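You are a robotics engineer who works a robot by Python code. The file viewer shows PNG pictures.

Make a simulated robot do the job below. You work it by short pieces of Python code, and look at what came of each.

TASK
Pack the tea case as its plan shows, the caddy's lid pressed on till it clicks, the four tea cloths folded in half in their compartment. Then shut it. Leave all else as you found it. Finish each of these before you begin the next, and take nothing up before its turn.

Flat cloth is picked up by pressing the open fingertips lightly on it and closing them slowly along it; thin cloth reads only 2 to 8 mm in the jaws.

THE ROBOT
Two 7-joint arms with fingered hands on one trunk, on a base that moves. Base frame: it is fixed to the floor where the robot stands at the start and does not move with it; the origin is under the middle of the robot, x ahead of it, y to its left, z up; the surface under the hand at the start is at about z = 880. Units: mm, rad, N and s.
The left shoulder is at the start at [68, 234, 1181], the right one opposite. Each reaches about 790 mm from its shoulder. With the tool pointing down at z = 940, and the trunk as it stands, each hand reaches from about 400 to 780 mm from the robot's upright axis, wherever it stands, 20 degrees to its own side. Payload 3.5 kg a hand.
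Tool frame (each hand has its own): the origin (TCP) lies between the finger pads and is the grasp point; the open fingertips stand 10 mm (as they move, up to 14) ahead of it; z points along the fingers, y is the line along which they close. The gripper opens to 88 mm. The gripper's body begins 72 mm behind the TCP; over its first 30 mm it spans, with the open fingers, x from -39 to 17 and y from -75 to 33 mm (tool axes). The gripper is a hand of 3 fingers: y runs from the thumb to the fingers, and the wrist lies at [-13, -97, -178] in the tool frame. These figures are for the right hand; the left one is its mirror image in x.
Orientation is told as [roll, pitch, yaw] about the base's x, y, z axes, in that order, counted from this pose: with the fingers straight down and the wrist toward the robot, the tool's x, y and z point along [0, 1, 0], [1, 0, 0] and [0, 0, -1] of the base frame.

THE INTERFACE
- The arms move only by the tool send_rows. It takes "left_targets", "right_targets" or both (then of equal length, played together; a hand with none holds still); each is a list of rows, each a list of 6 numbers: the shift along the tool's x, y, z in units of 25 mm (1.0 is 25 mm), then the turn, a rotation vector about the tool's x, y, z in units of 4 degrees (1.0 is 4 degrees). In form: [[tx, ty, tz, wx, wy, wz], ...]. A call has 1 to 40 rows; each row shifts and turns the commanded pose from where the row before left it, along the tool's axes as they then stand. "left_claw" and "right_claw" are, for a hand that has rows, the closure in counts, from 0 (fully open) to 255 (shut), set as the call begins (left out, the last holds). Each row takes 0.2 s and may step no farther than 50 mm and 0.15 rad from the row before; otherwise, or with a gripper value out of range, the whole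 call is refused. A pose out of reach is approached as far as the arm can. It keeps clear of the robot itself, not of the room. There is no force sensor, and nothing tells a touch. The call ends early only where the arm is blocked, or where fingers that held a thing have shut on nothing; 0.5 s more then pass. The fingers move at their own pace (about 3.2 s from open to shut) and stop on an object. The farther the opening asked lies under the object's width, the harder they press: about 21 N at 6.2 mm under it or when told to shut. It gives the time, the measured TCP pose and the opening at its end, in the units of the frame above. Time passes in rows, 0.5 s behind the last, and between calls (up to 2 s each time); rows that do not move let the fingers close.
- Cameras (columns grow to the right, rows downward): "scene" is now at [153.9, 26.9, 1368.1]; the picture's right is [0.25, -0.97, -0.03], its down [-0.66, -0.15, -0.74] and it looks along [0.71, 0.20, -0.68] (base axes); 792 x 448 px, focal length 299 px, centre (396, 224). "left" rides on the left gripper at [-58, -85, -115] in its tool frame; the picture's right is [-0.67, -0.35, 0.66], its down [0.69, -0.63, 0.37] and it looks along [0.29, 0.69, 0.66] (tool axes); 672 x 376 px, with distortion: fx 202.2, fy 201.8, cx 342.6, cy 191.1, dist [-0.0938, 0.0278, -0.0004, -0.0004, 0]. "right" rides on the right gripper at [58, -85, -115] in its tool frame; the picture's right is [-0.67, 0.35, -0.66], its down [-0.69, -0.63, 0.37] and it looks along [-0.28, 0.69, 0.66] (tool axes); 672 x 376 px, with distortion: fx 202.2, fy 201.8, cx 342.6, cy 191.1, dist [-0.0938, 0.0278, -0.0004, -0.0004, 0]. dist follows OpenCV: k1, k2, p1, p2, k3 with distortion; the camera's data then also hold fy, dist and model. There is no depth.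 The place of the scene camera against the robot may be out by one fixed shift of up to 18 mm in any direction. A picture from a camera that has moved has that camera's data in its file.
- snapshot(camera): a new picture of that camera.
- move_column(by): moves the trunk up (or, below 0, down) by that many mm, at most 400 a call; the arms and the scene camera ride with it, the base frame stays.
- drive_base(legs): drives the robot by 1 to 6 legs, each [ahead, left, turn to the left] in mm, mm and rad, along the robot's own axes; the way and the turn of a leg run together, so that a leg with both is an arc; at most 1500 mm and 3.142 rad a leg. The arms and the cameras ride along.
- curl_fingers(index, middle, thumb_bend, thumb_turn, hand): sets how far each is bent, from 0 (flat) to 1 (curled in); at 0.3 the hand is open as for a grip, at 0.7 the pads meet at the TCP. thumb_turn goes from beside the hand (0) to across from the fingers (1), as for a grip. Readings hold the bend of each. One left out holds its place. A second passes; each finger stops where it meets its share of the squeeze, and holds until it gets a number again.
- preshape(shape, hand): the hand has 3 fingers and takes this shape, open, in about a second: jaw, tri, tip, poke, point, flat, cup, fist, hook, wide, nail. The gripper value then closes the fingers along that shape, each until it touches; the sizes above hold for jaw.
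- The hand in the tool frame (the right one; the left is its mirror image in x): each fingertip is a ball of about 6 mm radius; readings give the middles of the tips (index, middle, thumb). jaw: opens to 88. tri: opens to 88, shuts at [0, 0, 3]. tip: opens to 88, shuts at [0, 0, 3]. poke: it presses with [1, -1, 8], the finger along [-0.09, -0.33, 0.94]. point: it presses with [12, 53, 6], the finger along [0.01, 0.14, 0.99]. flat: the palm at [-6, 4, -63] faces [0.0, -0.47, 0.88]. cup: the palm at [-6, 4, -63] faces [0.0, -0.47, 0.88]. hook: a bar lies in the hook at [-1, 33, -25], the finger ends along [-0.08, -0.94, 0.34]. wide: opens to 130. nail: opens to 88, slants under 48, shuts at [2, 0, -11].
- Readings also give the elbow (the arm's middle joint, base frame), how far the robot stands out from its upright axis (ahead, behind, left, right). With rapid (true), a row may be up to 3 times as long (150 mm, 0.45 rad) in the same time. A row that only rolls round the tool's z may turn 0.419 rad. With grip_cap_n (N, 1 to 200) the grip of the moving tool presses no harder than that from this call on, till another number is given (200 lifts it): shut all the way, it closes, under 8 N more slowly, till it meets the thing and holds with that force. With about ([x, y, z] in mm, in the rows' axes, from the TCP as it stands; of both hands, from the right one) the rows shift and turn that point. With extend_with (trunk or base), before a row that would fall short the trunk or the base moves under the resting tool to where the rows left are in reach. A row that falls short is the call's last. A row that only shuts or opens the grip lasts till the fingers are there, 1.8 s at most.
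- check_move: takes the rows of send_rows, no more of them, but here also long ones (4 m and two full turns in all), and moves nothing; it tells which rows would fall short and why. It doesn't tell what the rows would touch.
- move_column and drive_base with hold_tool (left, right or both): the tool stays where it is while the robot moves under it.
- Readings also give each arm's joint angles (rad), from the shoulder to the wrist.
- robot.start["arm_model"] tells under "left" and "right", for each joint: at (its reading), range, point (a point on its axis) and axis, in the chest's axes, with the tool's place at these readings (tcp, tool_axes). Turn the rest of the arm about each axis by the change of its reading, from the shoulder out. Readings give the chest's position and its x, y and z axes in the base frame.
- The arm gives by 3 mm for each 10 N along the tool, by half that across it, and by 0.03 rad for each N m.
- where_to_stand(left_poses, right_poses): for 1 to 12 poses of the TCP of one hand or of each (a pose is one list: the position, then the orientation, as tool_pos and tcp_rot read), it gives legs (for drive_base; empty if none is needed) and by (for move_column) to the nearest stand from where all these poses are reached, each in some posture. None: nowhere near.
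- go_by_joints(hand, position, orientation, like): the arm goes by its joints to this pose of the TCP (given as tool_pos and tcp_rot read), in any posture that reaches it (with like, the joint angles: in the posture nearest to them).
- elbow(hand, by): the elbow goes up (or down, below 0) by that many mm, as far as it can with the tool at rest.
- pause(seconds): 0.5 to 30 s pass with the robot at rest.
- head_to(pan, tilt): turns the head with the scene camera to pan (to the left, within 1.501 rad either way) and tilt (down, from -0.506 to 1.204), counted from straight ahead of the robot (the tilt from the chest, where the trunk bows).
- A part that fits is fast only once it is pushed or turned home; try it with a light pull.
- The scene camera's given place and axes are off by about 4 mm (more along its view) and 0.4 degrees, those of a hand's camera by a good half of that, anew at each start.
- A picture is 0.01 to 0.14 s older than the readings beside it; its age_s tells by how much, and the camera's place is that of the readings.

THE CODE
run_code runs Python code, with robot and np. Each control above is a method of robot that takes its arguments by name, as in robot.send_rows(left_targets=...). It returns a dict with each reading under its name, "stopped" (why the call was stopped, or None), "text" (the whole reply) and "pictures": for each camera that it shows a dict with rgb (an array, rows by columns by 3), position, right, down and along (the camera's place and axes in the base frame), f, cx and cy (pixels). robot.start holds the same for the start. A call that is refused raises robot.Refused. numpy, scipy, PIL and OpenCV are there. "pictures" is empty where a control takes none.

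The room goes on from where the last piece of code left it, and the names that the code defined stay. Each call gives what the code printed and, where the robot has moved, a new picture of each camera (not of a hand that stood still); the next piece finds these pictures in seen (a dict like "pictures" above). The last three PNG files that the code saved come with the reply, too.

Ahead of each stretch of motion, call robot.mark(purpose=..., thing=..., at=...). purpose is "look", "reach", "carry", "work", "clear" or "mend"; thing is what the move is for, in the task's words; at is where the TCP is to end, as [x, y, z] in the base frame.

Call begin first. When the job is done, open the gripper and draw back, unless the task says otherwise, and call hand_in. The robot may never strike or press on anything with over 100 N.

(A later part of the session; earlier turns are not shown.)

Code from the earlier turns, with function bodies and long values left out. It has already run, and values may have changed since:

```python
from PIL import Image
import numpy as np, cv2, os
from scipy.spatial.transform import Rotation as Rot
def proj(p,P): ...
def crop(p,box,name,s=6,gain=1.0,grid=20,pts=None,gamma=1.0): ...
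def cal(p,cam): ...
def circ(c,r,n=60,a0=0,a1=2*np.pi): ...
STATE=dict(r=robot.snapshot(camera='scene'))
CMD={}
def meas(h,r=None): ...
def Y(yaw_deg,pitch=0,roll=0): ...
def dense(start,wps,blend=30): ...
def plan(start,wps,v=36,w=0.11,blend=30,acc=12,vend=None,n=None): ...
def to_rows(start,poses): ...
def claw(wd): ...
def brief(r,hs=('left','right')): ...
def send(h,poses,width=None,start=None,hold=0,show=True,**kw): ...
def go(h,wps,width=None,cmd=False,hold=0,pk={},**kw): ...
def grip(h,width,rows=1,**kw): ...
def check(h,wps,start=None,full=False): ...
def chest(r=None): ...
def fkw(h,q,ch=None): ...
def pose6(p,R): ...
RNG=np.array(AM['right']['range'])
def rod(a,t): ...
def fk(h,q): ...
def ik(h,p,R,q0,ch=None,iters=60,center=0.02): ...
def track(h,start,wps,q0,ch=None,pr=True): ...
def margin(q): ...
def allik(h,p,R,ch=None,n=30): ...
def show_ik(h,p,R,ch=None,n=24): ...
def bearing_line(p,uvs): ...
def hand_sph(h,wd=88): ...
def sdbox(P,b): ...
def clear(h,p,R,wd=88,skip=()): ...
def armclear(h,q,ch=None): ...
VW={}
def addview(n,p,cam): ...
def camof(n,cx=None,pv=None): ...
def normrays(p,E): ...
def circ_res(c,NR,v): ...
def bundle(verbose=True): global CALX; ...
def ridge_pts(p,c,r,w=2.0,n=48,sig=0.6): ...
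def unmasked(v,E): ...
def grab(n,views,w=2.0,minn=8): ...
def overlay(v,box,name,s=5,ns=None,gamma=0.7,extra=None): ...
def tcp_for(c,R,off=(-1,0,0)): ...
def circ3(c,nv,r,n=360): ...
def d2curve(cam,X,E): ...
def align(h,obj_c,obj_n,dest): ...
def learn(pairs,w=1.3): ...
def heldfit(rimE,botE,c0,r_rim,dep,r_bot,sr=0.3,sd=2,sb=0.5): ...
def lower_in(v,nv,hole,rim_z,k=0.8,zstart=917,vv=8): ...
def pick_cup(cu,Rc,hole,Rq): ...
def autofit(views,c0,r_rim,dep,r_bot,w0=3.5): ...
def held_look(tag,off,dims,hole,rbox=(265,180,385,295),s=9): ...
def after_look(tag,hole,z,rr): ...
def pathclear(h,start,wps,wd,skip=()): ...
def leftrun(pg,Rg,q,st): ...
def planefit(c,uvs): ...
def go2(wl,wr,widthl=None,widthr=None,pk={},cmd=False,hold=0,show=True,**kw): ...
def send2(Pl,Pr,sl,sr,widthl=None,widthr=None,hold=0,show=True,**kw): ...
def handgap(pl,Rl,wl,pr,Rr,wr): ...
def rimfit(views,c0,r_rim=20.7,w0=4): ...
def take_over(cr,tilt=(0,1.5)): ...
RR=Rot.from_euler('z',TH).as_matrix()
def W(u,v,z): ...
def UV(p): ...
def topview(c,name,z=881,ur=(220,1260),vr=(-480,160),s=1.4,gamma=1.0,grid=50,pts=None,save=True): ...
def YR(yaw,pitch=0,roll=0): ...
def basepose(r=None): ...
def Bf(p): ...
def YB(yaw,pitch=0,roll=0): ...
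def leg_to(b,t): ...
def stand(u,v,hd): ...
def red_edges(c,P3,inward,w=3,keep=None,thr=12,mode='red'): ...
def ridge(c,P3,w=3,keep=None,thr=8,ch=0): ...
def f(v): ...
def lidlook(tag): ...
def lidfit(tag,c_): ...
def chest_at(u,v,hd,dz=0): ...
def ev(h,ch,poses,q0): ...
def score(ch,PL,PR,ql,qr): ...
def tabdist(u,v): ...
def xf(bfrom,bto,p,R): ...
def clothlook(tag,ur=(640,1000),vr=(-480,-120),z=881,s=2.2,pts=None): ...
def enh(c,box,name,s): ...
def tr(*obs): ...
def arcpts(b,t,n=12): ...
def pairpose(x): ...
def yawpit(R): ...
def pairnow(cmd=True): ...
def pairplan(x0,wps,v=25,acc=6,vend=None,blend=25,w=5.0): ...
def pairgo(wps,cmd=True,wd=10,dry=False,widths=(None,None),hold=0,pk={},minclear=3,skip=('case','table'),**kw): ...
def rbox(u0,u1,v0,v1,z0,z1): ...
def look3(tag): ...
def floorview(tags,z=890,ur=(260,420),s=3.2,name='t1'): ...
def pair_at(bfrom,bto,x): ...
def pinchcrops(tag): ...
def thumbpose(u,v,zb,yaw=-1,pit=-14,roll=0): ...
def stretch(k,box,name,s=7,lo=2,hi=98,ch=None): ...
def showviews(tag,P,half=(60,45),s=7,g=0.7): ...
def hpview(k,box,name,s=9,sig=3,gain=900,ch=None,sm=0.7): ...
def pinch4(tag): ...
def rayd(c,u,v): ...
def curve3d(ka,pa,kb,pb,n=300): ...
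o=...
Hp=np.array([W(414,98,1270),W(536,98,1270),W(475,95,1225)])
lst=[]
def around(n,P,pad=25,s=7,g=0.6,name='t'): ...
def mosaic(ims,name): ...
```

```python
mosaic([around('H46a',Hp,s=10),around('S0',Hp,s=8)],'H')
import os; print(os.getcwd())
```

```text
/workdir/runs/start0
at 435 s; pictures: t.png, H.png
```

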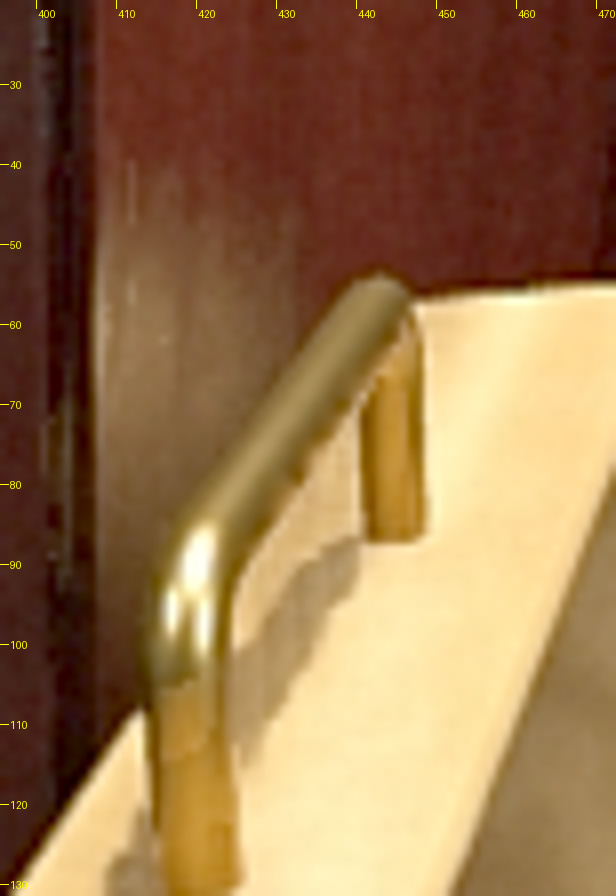

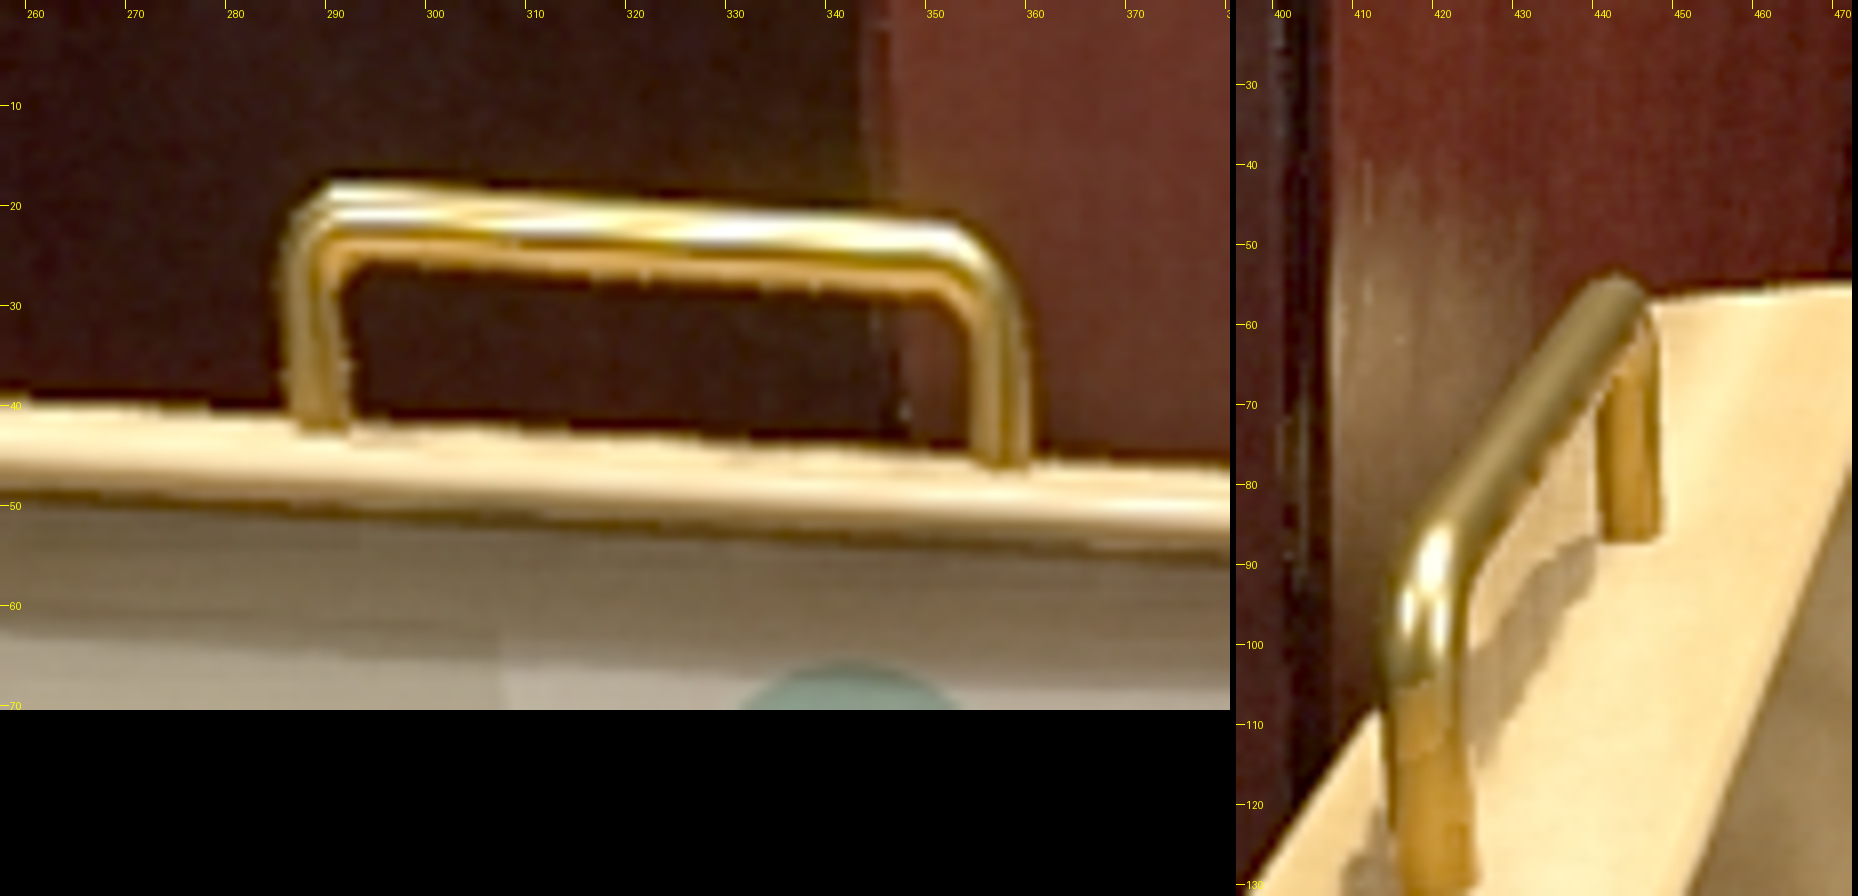

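```python
from scipy.optimize import least_squares
def lineres(obs,v,z,dv=0):
    out=[]
    for k,u_,v_ in obs:
        c=camof(k); o=UV(c['position']); d=UV(rayd(c,u_,v_)); a=np.array([1,dv,0.]); n=np.cross(d,a); n/=np.linalg.norm(n); out.append((np.array([475,v,z])-o)@n)
    return np.array(out)
obs=[('H46a',300,22.0),('H46a',345,24.7),('S0',430,76),('S0',438,64),('R33',540,60),('R33',565,93),('R25',590,100),('R25',603,139),('L60a',112,135.3),('L60a',145,121.5)]
s=least_squares(lambda x:lineres(obs,*x),[98,1260]); print(s.x.round(1),s.fun.round(1))
for e in [[('H46a',300,18),('H46a',300,26)],[('R25',594,87),('R25',580,93)],[('R33',578,99),('R33',568,108)]]: print(lineres(e,*s.x).round(1))
print('post feet',tr(('H46a',290,42.5),('S0',420.5,132)),tr(('H46a',357.5,46),('S0',444.5,86)))
Hg=np.array([W(276,33,934),W(674,33,934)])
lst=[]
for n in VW:
    try: c=camof(n)
    except Exception: continue
    dd=Hg[:1]-c['position']; d=dd@c['along']
    if d.min()<50 or (d/np.linalg.norm(dd,axis=1)).min()<0.5: continue
    q=proj(c,Hg[:1])[0]; h_,w_=c['rgb'].shape[:2]
    if 20<q[0]<w_-20 and 20<q[1]<h_-20: lst.append((round(float(np.linalg.norm(dd))),n,UV(c['position']).round().tolist(),q.round().tolist()))
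for x in sorted(lst)[:14]: print(x)
```

```text
[ 102.1 1258.9] [ 0.3  0.2 -0.3  0.3 -0.3 -0.7 -0.  -0.   0.7 -0.1]
[ 6.  -5.5]
[ 4.9 -5. ]
[ 3.7 -5.5]
post feet (array([ 416.1,   98.2, 1226.6]), [1.6, 1.6]) (array([ 535.9,   98.6, 1227.9]), [0.5, 0.5])
(151, 'L74', [223.0, -87.0, 1008.0], [279.0, 352.0])
(151, 'L75', [223.0, -87.0, 1008.0], [279.0, 352.0])
(154, 'L98', [222.0, -82.0, 1021.0], [304.0, 350.0])
(159, 'L108', [225.0, -79.0, 1034.0], [323.0, 356.0])
(193, 'L5', [293.0, 217.0, 991.0], [546.0, 356.0])
(201, 'L57', [239.0, -86.0, 1092.0], [365.0, 347.0])
(220, 'L61', [217.0, -86.0, 1109.0], [371.0, 328.0])
(226, 'L59', [222.0, -88.0, 1117.0], [377.0, 333.0])
(239, 'L3', [293.0, 258.0, 1010.0], [535.0, 354.0])
(243, 'L88', [438.0, -141.0, 986.0], [245.0, 295.0])
(247, 'L61a', [188.0, -86.0, 1131.0], [379.0, 308.0])
(250, 'L56', [199.0, -86.0, 1139.0], [389.0, 320.0])
(250, 'L87', [437.0, -150.0, 990.0], [250.0, 289.0])
(259, 'L83', [435.0, -146.0, 1032.0], [237.0, 273.0])
at 435 s; pictures: none, as the robot has not moved
```

```python
Hh=np.array([W(276,35,932),W(400,35,932)])
mosaic([around('L108',Hh,pad=30,s=6,g=0.8),around('L76',Hh,pad=30,s=6,g=0.8)],'L')
mosaic([around('R76',Hh,pad=30,s=5,g=0.6),around('H106',Hh,pad=15,s=9,g=0.9)],'R')
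mosaic([around('L5',Hh,pad=40,s=5,g=0.6),around('S0',Hh,pad=25,s=7,g=0.7)],'H')
```

```text
at 435 s; pictures: R.png, t.png, H.png
```

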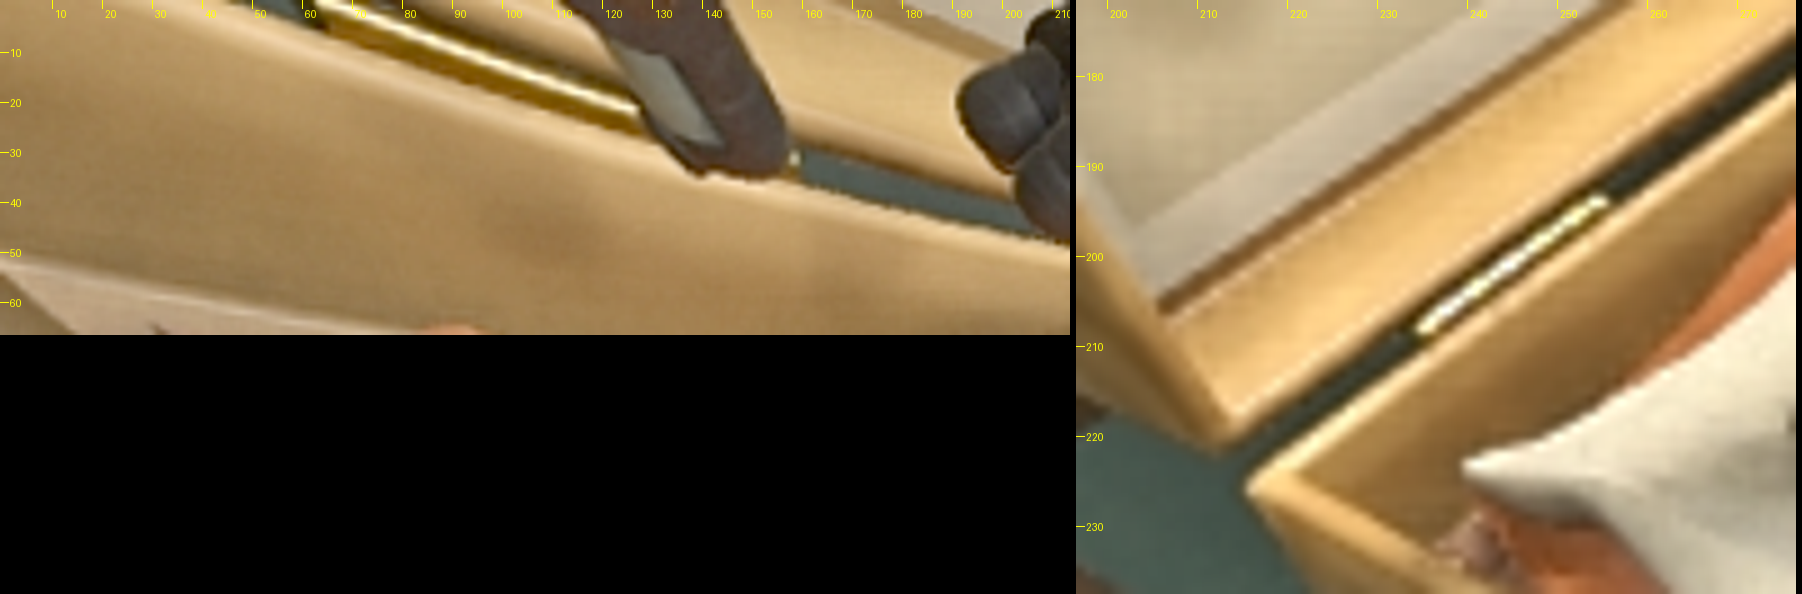

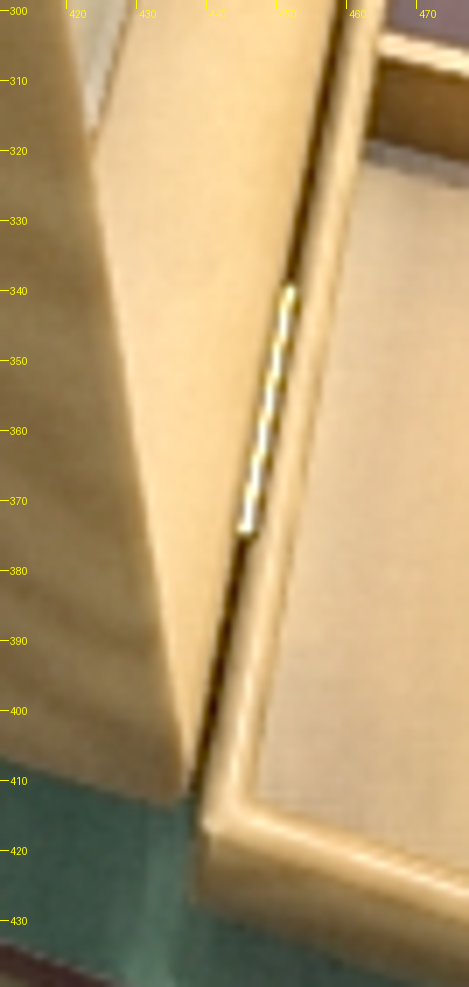

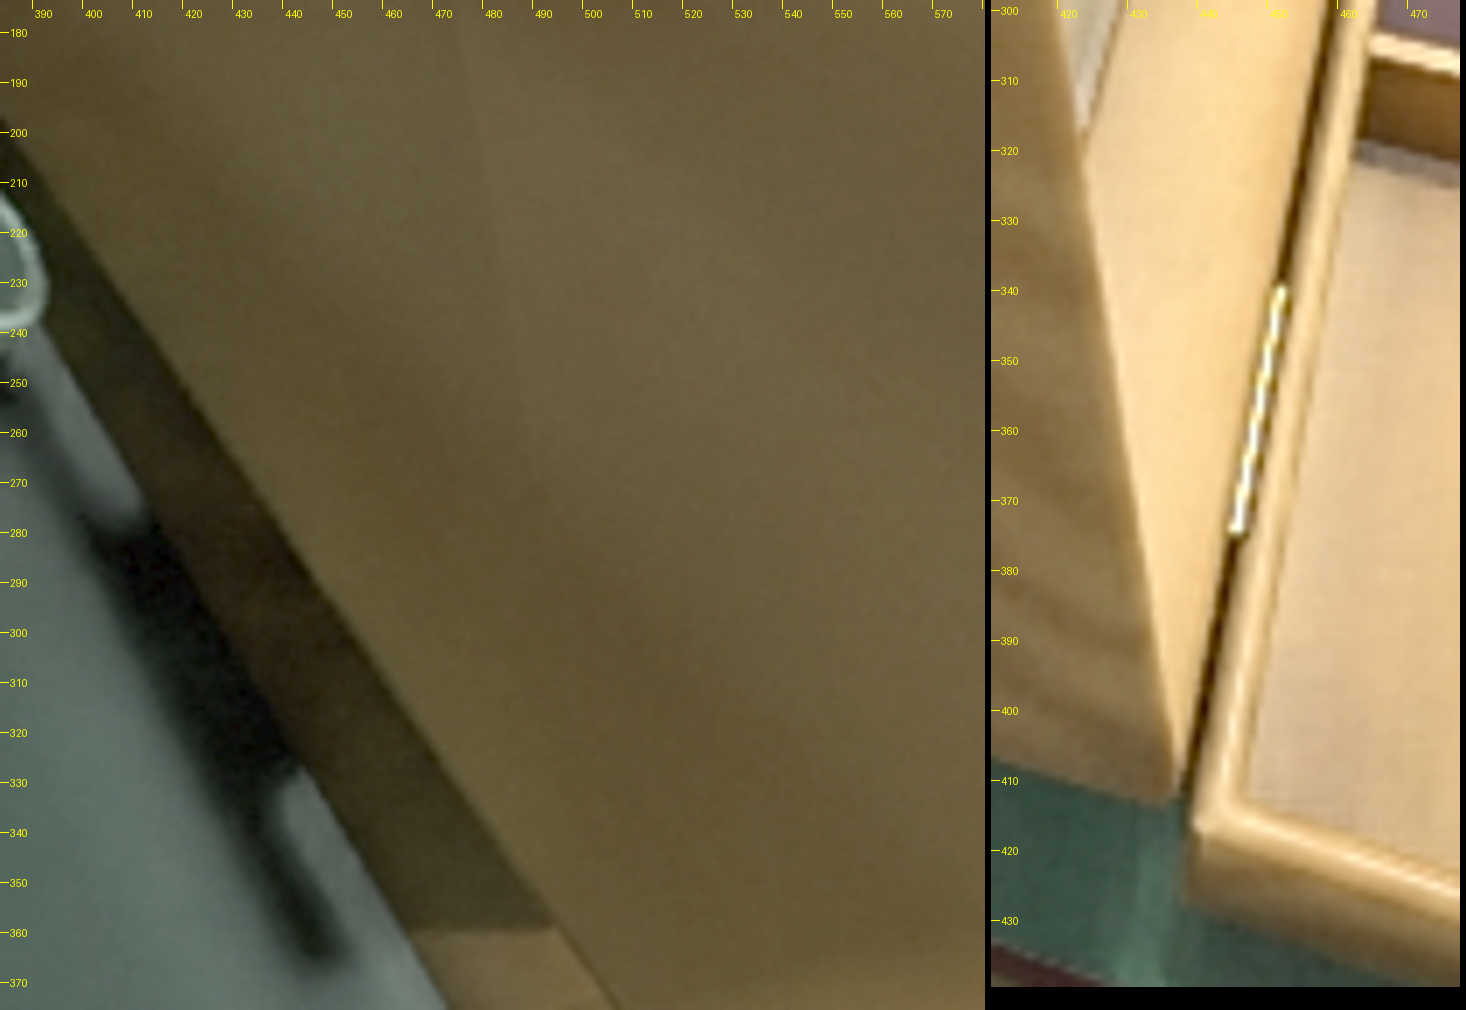

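```python
obs=[('S0',445.6,374),('S0',452,340),('H106',235,208.2),('H106',255,194.2),('R76',100,16),('R76',70,4.5),('L76',343.8,275),('L76',352.2,307)]
s2=least_squares(lambda x:lineres(obs,*x),[33,932]); print(s2.x.round(1),s2.fun.round(1))
print(tr(('S0',445.6,375),('H106',234.3,208.8)),tr(('S0',452,339.3),('H106',255.5,193.7)))
bar=np.array([102.1,1258.9]); hg=s2.x; d=bar-hg; print('R',np.linalg.norm(d),'angle from -v',np.degrees(np.arctan2(d[1],-d[0])))
print('lid corners',tr(('H106',73,42),('S0',0,0)) if False else '')
crop(camof('H106'),(60,0,360,240),'H',s=5,gamma=0.8,grid=20)
crop(camof('H108'),(60,0,360,240),'H',s=5,gamma=0.8,grid=20)
```

```text
[ 32.5 930.9] [ 0.2  0.2  1.1  0.5 -0.3  0.1 -1.1 -0.5]
(array([325.2,  32.6, 932.2]), [0.2, 0.2]) (array([378.1,  32.8, 931.3]), [0.8, 0.8])
R 335.27209773693204 angle from -v 101.97318062552148
lid corners
at 435 s; pictures: H.png
```

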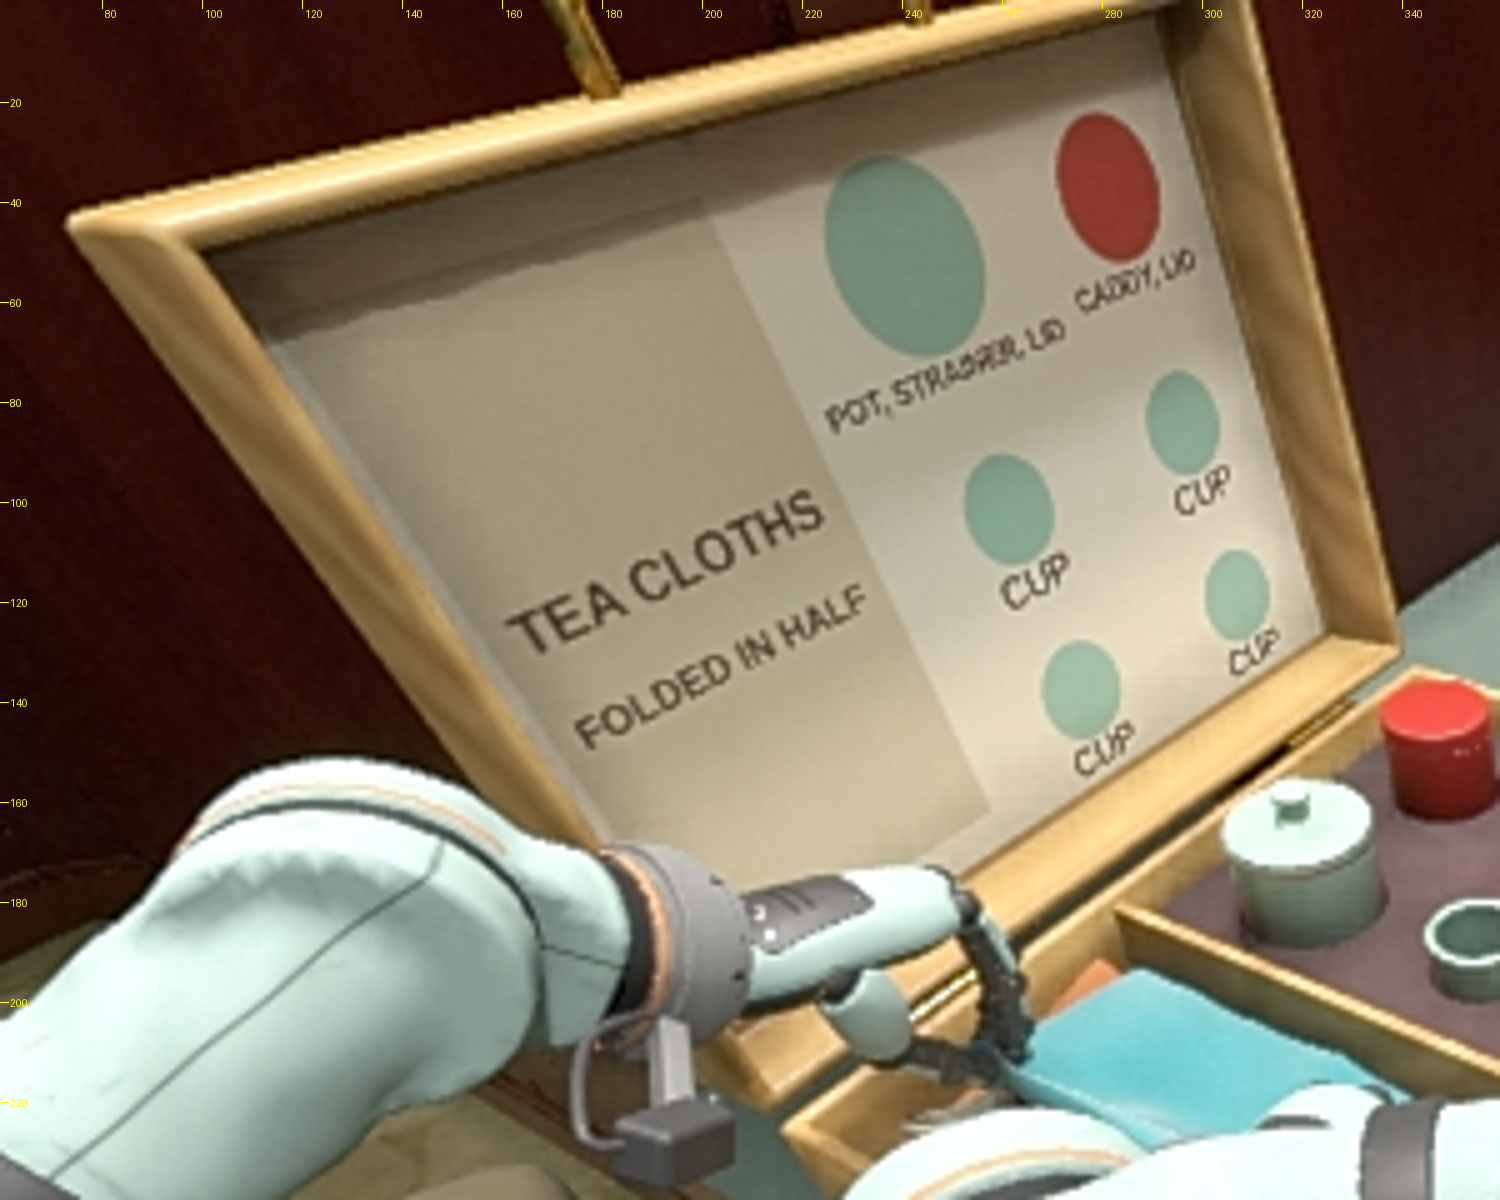

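```python
robot.mark(purpose='clear',thing='tea cloth (blue)',at=list(W(333,-113,929)))
r=pairgo([(333,-113,929,0,179,-1,12,-14,14)],pk=dict(v=8,acc=4),show=False)
sl,sr=CMD['left'],CMD['right']
r=send2([sl],[sr],sl,sr,26,30,hold=3,show=False); print(r['left_width'],r['right_width'])
(a,Ra),(b,Rb)=pairpose((327,-113,944,0,179,-1,12,-14,12)); (c,Rc),(d,Rd)=pairpose((335,-122,985,0,190,-1,12,-10,6))
pl,Rl=W(350,-55,1060),YR(8,-14,0); pr,Rr2=W(400,-370,1010),YR(18,-5,0)
wl=[(a,Ra,6),(c,Rc,20),(pl,Rl)]; wr=[(b,Rb,6),(d,Rd,20),(pr,Rr2)]
Pr=plan(CMD['right'],wr,v=30,acc=7); Pl=plan(CMD['left'],wl,n=len(Pr),v=30,acc=7)
print(len(Pl),len(Pr),min(handgap(x[0],x[1],30,y[0],y[1],30) for x,y in zip(Pl,Pr)))
m={}
for h,P_ in(('left',Pl),('right',Pr)):
    for p,R in P_:
        for k,x_ in clear(h,p,R,30,('case','table')).items(): m[k]=min(m.get(k,1e9),x_)
print(m)
t=robot.check_move(left_targets=to_rows(CMD['left'],Pl),right_targets=to_rows(CMD['right'],Pr))['text']; print(t.split('\n')[0])
assert t.startswith('every') and min(m.values())>5
robot.mark(purpose='clear',thing='tea cloth (blue)',at=list(pl))
r=send2(Pl,Pr,CMD['left'],CMD['right'])
look3('109'); crop(camof('H109'),(225,180,395,300),'H',s=7,gamma=0.9,grid=10); floorview(['H109','L109','R109'],z=915,ur=(270,460),s=2.8)
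```

```text
rows 3 gap 43 {'lid': 25.8, 'w_near': 19.9, 'w_front': 45.8, 'w_rear': 32.0}
every row is in reach
25.9 27.6
12 12 43.1699307286068
{'lid': 26.4, 'handle': 148.6, 'wall': 210.2, 'back': 787.3, 'pot': 107.9, 'w_near': 12.9, 'w_div': 79.7, 'w_front': 45.9, 'w_rear': 33.4}
every row is in reach
t 441.0 stopped None
 left pos [346.5, -75.1, 1059.2] rot [0.1, -14.0, 4.6] w 25.8 elbow [-52.0, -16.0, 1099.0] q [0.92, 1.08, -0.43, 1.88, 1.44, -1.38, 0.81]
 right pos [378.4, -392.1, 1010.1] rot [0.0, -5.2, 14.4] w 27.7 elbow [407.0, -687.0, 1180.0] q [1.54, 0.77, -1.23, 2.15, 1.69, -2.27, 2.66]
 chest [-51.8, -538.8, 1166.7] base [-62.1, -545.9, 0.473]
at 441 s; pictures: scene, right, left, H.png, t1.png
```

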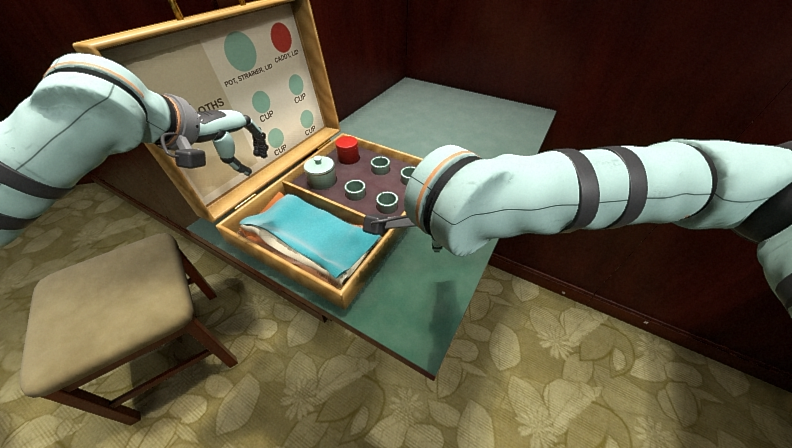

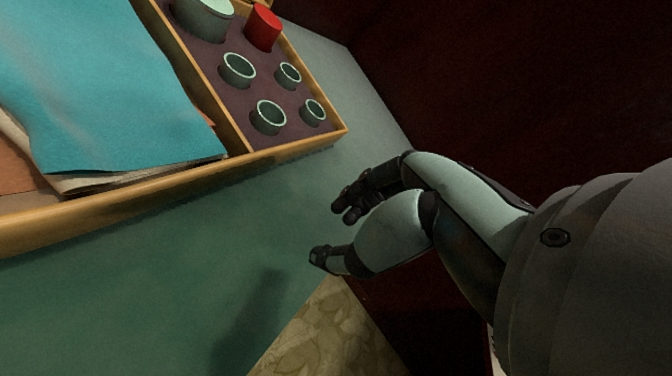

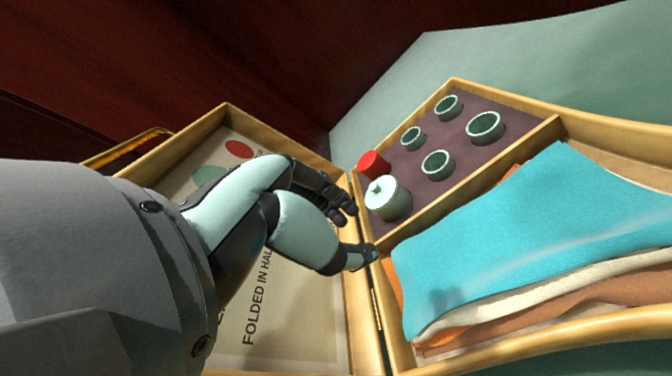

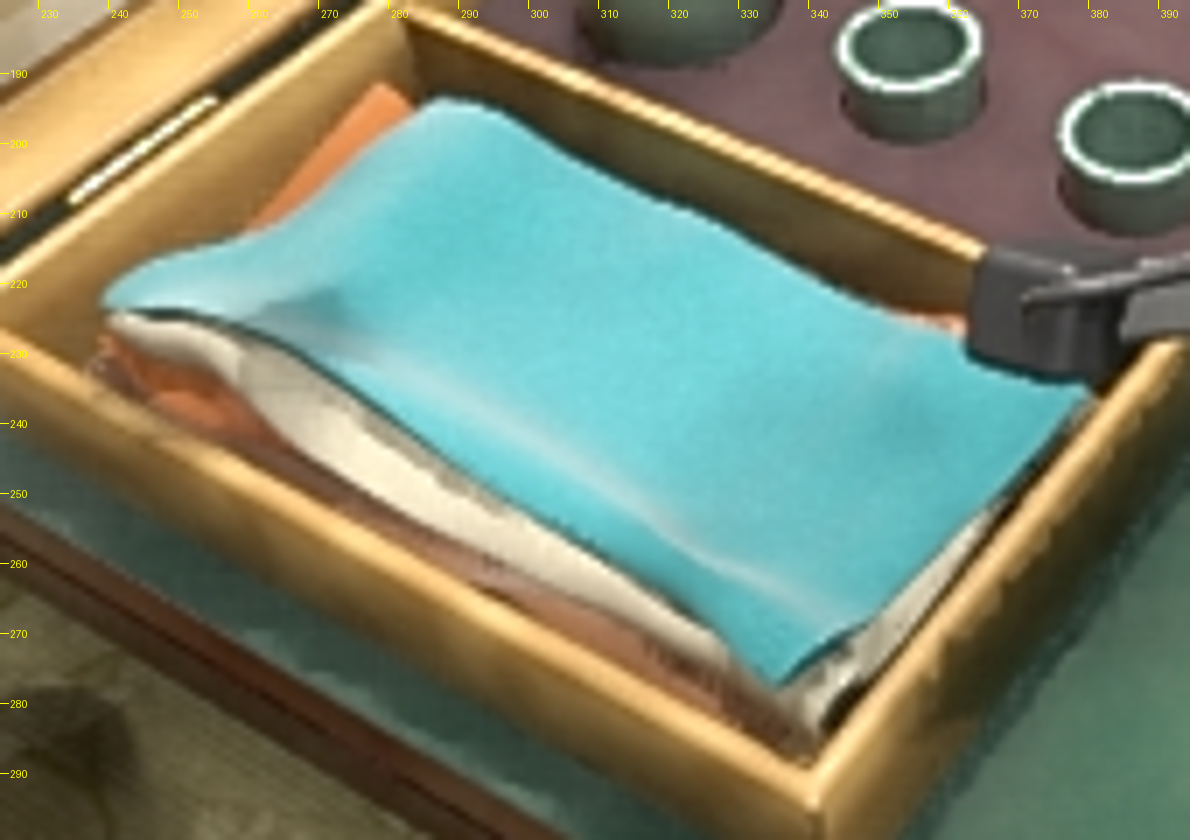

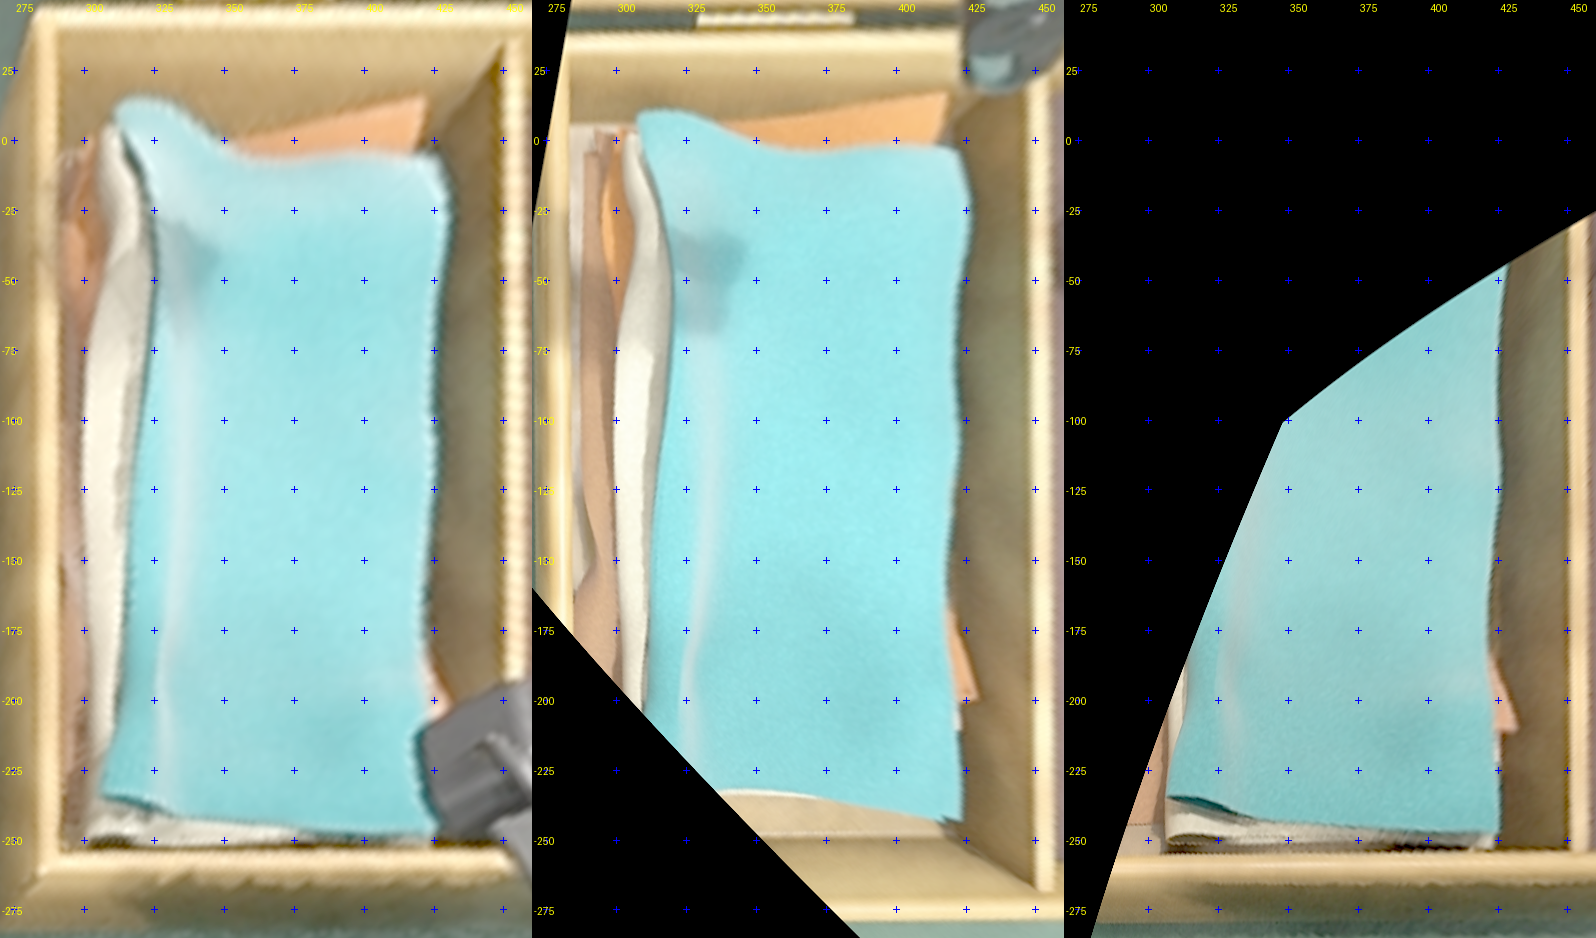

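```python
def vline(obs):
    def f(x):
        out=[]
        for k,u_,v_ in obs:
            c=camof(k); o=UV(c['position']); d=UV(rayd(c,u_,v_)); n=np.cross(d,[0,0,1.]); n/=np.linalg.norm(n); out.append((np.array([x[0],x[1],1200])-o)@n)
        return np.array(out)
    s=least_squares(f,[500,137]); return s.x.round(1),s.fun.round(1)
print(vline([('S0',403,50),('S0',403,90),('R25',610,122),('R25',578,132.5),('R25',640,108),('L60a',70,110),('L60a',100,128),('H46a',346,10)]))
mosaic([around('S0',np.array([W(400,137,1300),W(700,137,1100)]),pad=40,s=4,g=0.55),around('H46a',np.array([W(400,137,1300),W(800,137,880)]),pad=30,s=3,g=0.55)],'H')
```

```text
(array([512.6, 144.4]), array([-1.3, -0.8, -1.9,  0.2,  2.1, -1.4,  3.5, -1. ]))
at 441 s; pictures: t.png, H.png
```

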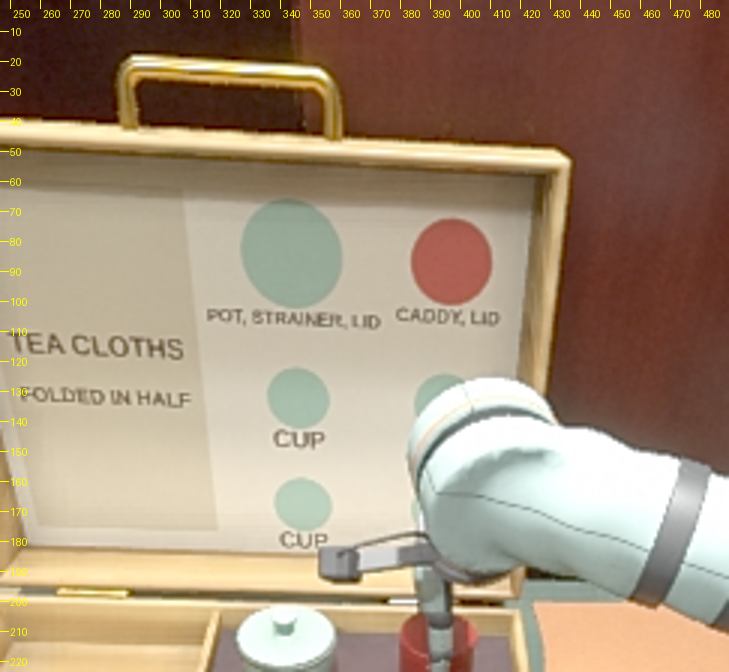

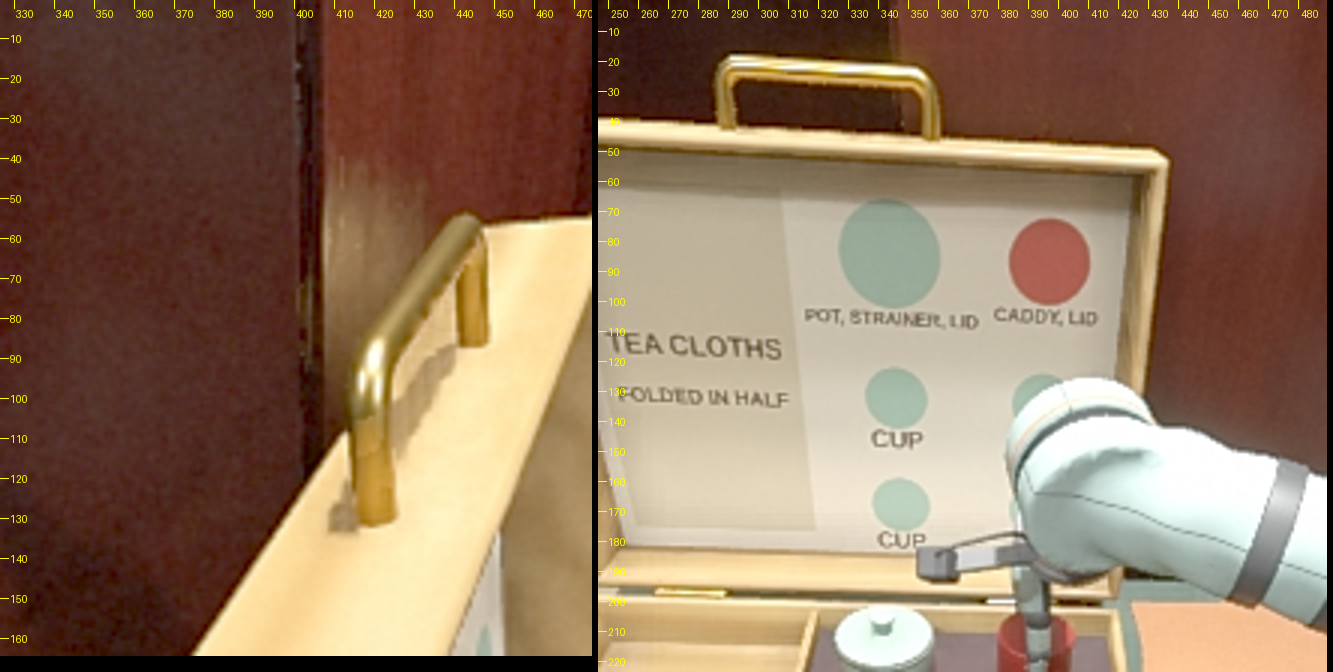

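```python
HG=np.array([32.5,931.0]); RB=335.2; A0=101.97; BARP=np.array([0,2.,-12.])
def lidR(beta,phi):
    b,f=np.radians(beta),np.radians(phi); y=np.array([0,np.cos(b),np.sin(b)]); z0=np.array([0,np.sin(b),-np.cos(b)]); z=np.cos(f)*z0+np.sin(f)*np.array([1.,0,0]); x=np.cross(y,z)
    return RR@np.stack([x,y,z],1)
def barpose(ang,beta,phi,u=455,back=0,dr=0):
    a=np.radians(ang); R=lidR(beta,phi); P=W(u,HG[0]-(RB+dr)*np.cos(a),HG[1]+(RB+dr)*np.sin(a)); return (P-R@BARP-R[:,2]*back,R)
print(np.round(lidR(0,0)-YR(90,0,0),3).max())
r=STATE['r']; ql=np.array(r['left_joint angles']); ch=chest()
for phi,b0_,b1_ in [(40,25,55),(45,30,55),(35,25,52)]:
    q=ql.copy(); print(phi,b0_,b1_)
    seq=[CMD['left']]+plan(CMD['left'],[barpose(A0,b0_,phi,back=50)],v=40,acc=100)
    for p,R in seq: q,ep,er=ik('left',p,R,q,ch,iters=40)
    for ang in (A0,85,65,45,25,5):
        be=b0_+(b1_-b0_)*(A0-ang)/(A0-5); p,R=barpose(ang,be,phi); q,ep,er=ik('left',p,R,q,ch,iters=80); _,_,pts=fkw('left',q,ch)
        print('  ',round(ang),UV(p).round(),'e%.0f m%.2f d%.0f'%(ep+er*100,margin(q),np.linalg.norm(pts[5]-pts[1])),'el',UV(pts[3]).round(),'wr',UV(pts[5]).round(),q.round(2),'tab',clear('left',p,R,10)['table'],armclear('left',q,ch)['table'])
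print(RNG.round(2))
```

```text
0.0
40 25 55
   102 [ 463.  104. 1250.] e0 m1.09 d528 el [  95.  -69. 1175.] wr [ 339.  -38. 1325.] [ 1.47  0.75 -0.49  1.12  0.63 -1.54  1.91] tab 357.7 281
   85 [ 463.    6. 1256.] e0 m0.90 d481 el [ 113.  -85. 1150.] wr [ 339. -142. 1318.] [ 1.41  0.65 -0.49  1.43  0.6  -1.9   2.11] tab 363.1 251
   65 [ 463. -105. 1226.] e0 m0.63 d442 el [ 143. -129. 1106.] wr [ 339. -259. 1272.] [ 1.35  0.44 -0.56  1.64  0.5  -2.23  2.28] tab 332.4 198
   45 [ 463. -200. 1160.] e0 m0.48 d433 el [ 156. -183. 1052.] wr [ 339. -358. 1189.] [ 1.23  0.22 -0.72  1.69  0.29 -2.38  2.4 ] tab 263.9 144
   25 [ 463. -266. 1065.] e0 m0.47 d457 el [ 143. -231.  998.] wr [ 339. -426. 1077.] [ 1.08  0.07 -0.93  1.57  0.02 -2.36  2.51] tab 151.9 86
   5 [ 463. -295.  953.] e0 m0.34 d508 el [ 118. -272.  957.] wr [ 339. -455.  947.] [ 0.92 -0.05 -1.08  1.26 -0.27 -2.22  2.66] tab 24.0 15
45 30 55
   102 [ 463.  105. 1251.] e0 m1.13 d515 el [  87.  -65. 1150.] wr [ 329.  -38. 1303.] [ 1.37  0.74 -0.42  1.22  0.48 -1.43  1.88] tab 357.8 263
   85 [ 463.    6. 1257.] e0 m0.98 d468 el [ 107.  -85. 1124.] wr [ 329. -139. 1298.] [ 1.33  0.62 -0.42  1.5   0.44 -1.76  2.03] tab 363.4 231
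   65 [ 463. -105. 1227.] e0 m0.80 d431 el [ 136. -130. 1083.] wr [ 329. -254. 1255.] [ 1.27  0.42 -0.52  1.7   0.31 -2.06  2.16] tab 330.7 181
   45 [ 463. -200. 1161.] e0 m0.62 d423 el [ 145. -182. 1033.] wr [ 329. -351. 1175.] [ 1.16  0.22 -0.7   1.74  0.1  -2.2   2.28] tab 250.8 134
   25 [ 463. -266. 1066.] e0 m0.49 d448 el [ 131. -226.  985.] wr [ 329. -418. 1067.] [ 1.02  0.09 -0.92  1.61 -0.14 -2.2   2.44] tab 142.3 79
   5 [ 463. -296.  954.] e0 m0.35 d500 el [ 109. -262.  950.] wr [ 329. -447.  941.] [ 0.89 -0.01 -1.09  1.31 -0.36 -2.12  2.65] tab 16.8 10
35 25 52
   102 [ 462.  104. 1249.] e0 m1.02 d536 el [ 103.  -75. 1190.] wr [ 349.  -42. 1334.] [ 1.53  0.74 -0.55  1.06  0.67 -1.6   1.9 ] tab 357.0 291
   85 [ 462.    6. 1255.] e0 m0.88 d491 el [ 120.  -90. 1164.] wr [ 349. -146. 1328.] [ 1.47  0.64 -0.53  1.37  0.67 -1.99  2.12] tab 362.5 260
   65 [ 462. -105. 1226.] e0 m0.52 d454 el [ 152. -136. 1118.] wr [ 349. -264. 1283.] [ 1.39  0.42 -0.57  1.58  0.59 -2.34  2.32] tab 331.9 205
   45 [ 462. -200. 1159.] e0 m0.35 d444 el [ 165. -194. 1060.] wr [ 349. -363. 1201.] [ 1.27  0.19 -0.7   1.63  0.4  -2.51  2.45] tab 264.8 147
   25 [ 462. -266. 1064.] e0 m0.40 d466 el [ 148. -249.  998.] wr [ 349. -433. 1090.] [ 1.08  0.   -0.86  1.51  0.04 -2.42  2.49] tab 165.0 88
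   5 [ 462. -295.  953.] e0 m0.30 d514 el [ 124. -285.  961.] wr [ 350. -464.  961.] [ 0.93 -0.1  -1.02  1.22 -0.19 -2.29  2.66] tab 39.5 23
[[-1.15  2.97]
 [-0.4   2.57]
 [-2.57  2.57]
 [ 0.03  2.51]
 [-2.86  2.86]
 [-2.86  2.86]
 [-3.    3.  ]]
at 441 s; pictures: none, as the robot has not moved
```

```python
PHI=42; BE0,BE1=20,40
def arcpose(ang,back=0,dr=0): return barpose(ang,BE0+(BE1-BE0)*(A0-ang)/(A0-5),PHI,back=back,dr=dr)
q=ql.copy(); pre=arcpose(A0,back=55); print(UV(pre[0]).round())
Rm=(Rot.from_matrix(CMD['left'][1])*Rot.from_rotvec(0.6*(Rot.from_matrix(CMD['left'][1]).inv()*Rot.from_matrix(pre[1])).as_rotvec())).as_matrix()
wl=[(W(385,-5,1235),Rm,50),pre]
Pl=plan(CMD['left'],wl,v=36,w=0.13,acc=10); m={}; am={}
for p,R in Pl:
    q,ep,er=ik('left',p,R,q,ch,iters=40)
    for k,x_ in clear('left',p,R,26,('table',)).items(): m[k]=min(m.get(k,1e9),x_)
    for k,x_ in armclear('left',q,ch).items(): am[k]=min(am.get(k,1e9),x_)
print(len(Pl),m,am)
for ang in (A0,85,65,45,25,5):
    p,R=arcpose(ang); q,ep,er=ik('left',p,R,q,ch,iters=80); _,_,pts=fkw('left',q,ch)
    print('  ',round(ang),UV(p).round(),'e%.0f m%.2f d%.0f'%(ep+er*100,margin(q),np.linalg.norm(pts[5]-pts[1])),'el',UV(pts[3]).round(),'wr',UV(pts[5]).round(),'tab',clear('left',p,R,10)['table'],armclear('left',q,ch)['table'],'gap',round(handgap(p,R,10,W(520,-570,1000),YR(25,-5,0),28)))
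pr,Rr2=W(520,-570,1000),YR(25,-5,0)
o,_=ev('right',ch,[(520,-570,1000,25,-5,0)],r['right_joint angles']); print(o)
Pr=plan(CMD['right'],[(pr,Rr2)],n=len(Pl))
print(robot.check_move(left_targets=to_rows(CMD['left'],Pl+[arcpose(a) for a in np.linspace(A0,5,14)]),right_targets=to_rows(CMD['right'],Pr+[Pr[-1]]*14))['text'])
```

```text
[ 426.   89. 1288.]
14 {'lid': 24.6, 'handle': -1.3, 'case': 123.4, 'wall': 80.2, 'back': 785.7, 'pot': 131.0, 'w_near': 132.8, 'w_div': 152.9, 'w_front': 236.1, 'w_rear': 146.0} {'table': 276, 'lid': 95, 'handle': 156, 'case': 239, 'wall': 239, 'back': 884, 'pot': 311, 'w_near': 239, 'w_div': 326, 'w_front': 310, 'w_rear': 246}
Traceback (most recent call last):
  File "code223", line 15, in <module>
    print('  ',round(ang),UV(p).round(),'e%.0f m%.2f d%.0f'%(ep+er*100,margin(q),np.linalg.norm(pts[5]-pts[1])),'el',UV(pts[3]).round(),'wr',UV(pts[5]).round(),'tab',clear('left',p,R,10)['table'],armclear('left',q,ch)['table'],'gap',round(handgap(p,R,10,W(520,-570,1000),YR(25,-5,0),28)))
                                                                                                                                                                                                                                                                               ~~^^^^^^^^^
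  File "code73", line 10, in YR
    def YR(yaw,pitch=0,roll=0): return RR@Y(yaw,pitch,roll)
                                          ~^^^^^^^^^^^^^^^^
  File "code13", line 9, in Y
    def Y(yaw_deg,pitch=0,roll=0): return Rm(np.radians([roll,pitch,yaw_deg]))
                                          ~~^^^^^^^^^^^^^^^^^^^^^^^^^^^^^^^^^^
TypeError: 'numpy.ndarray' object is not callable
at 441 s; pictures: none, as the robot has not moved
```

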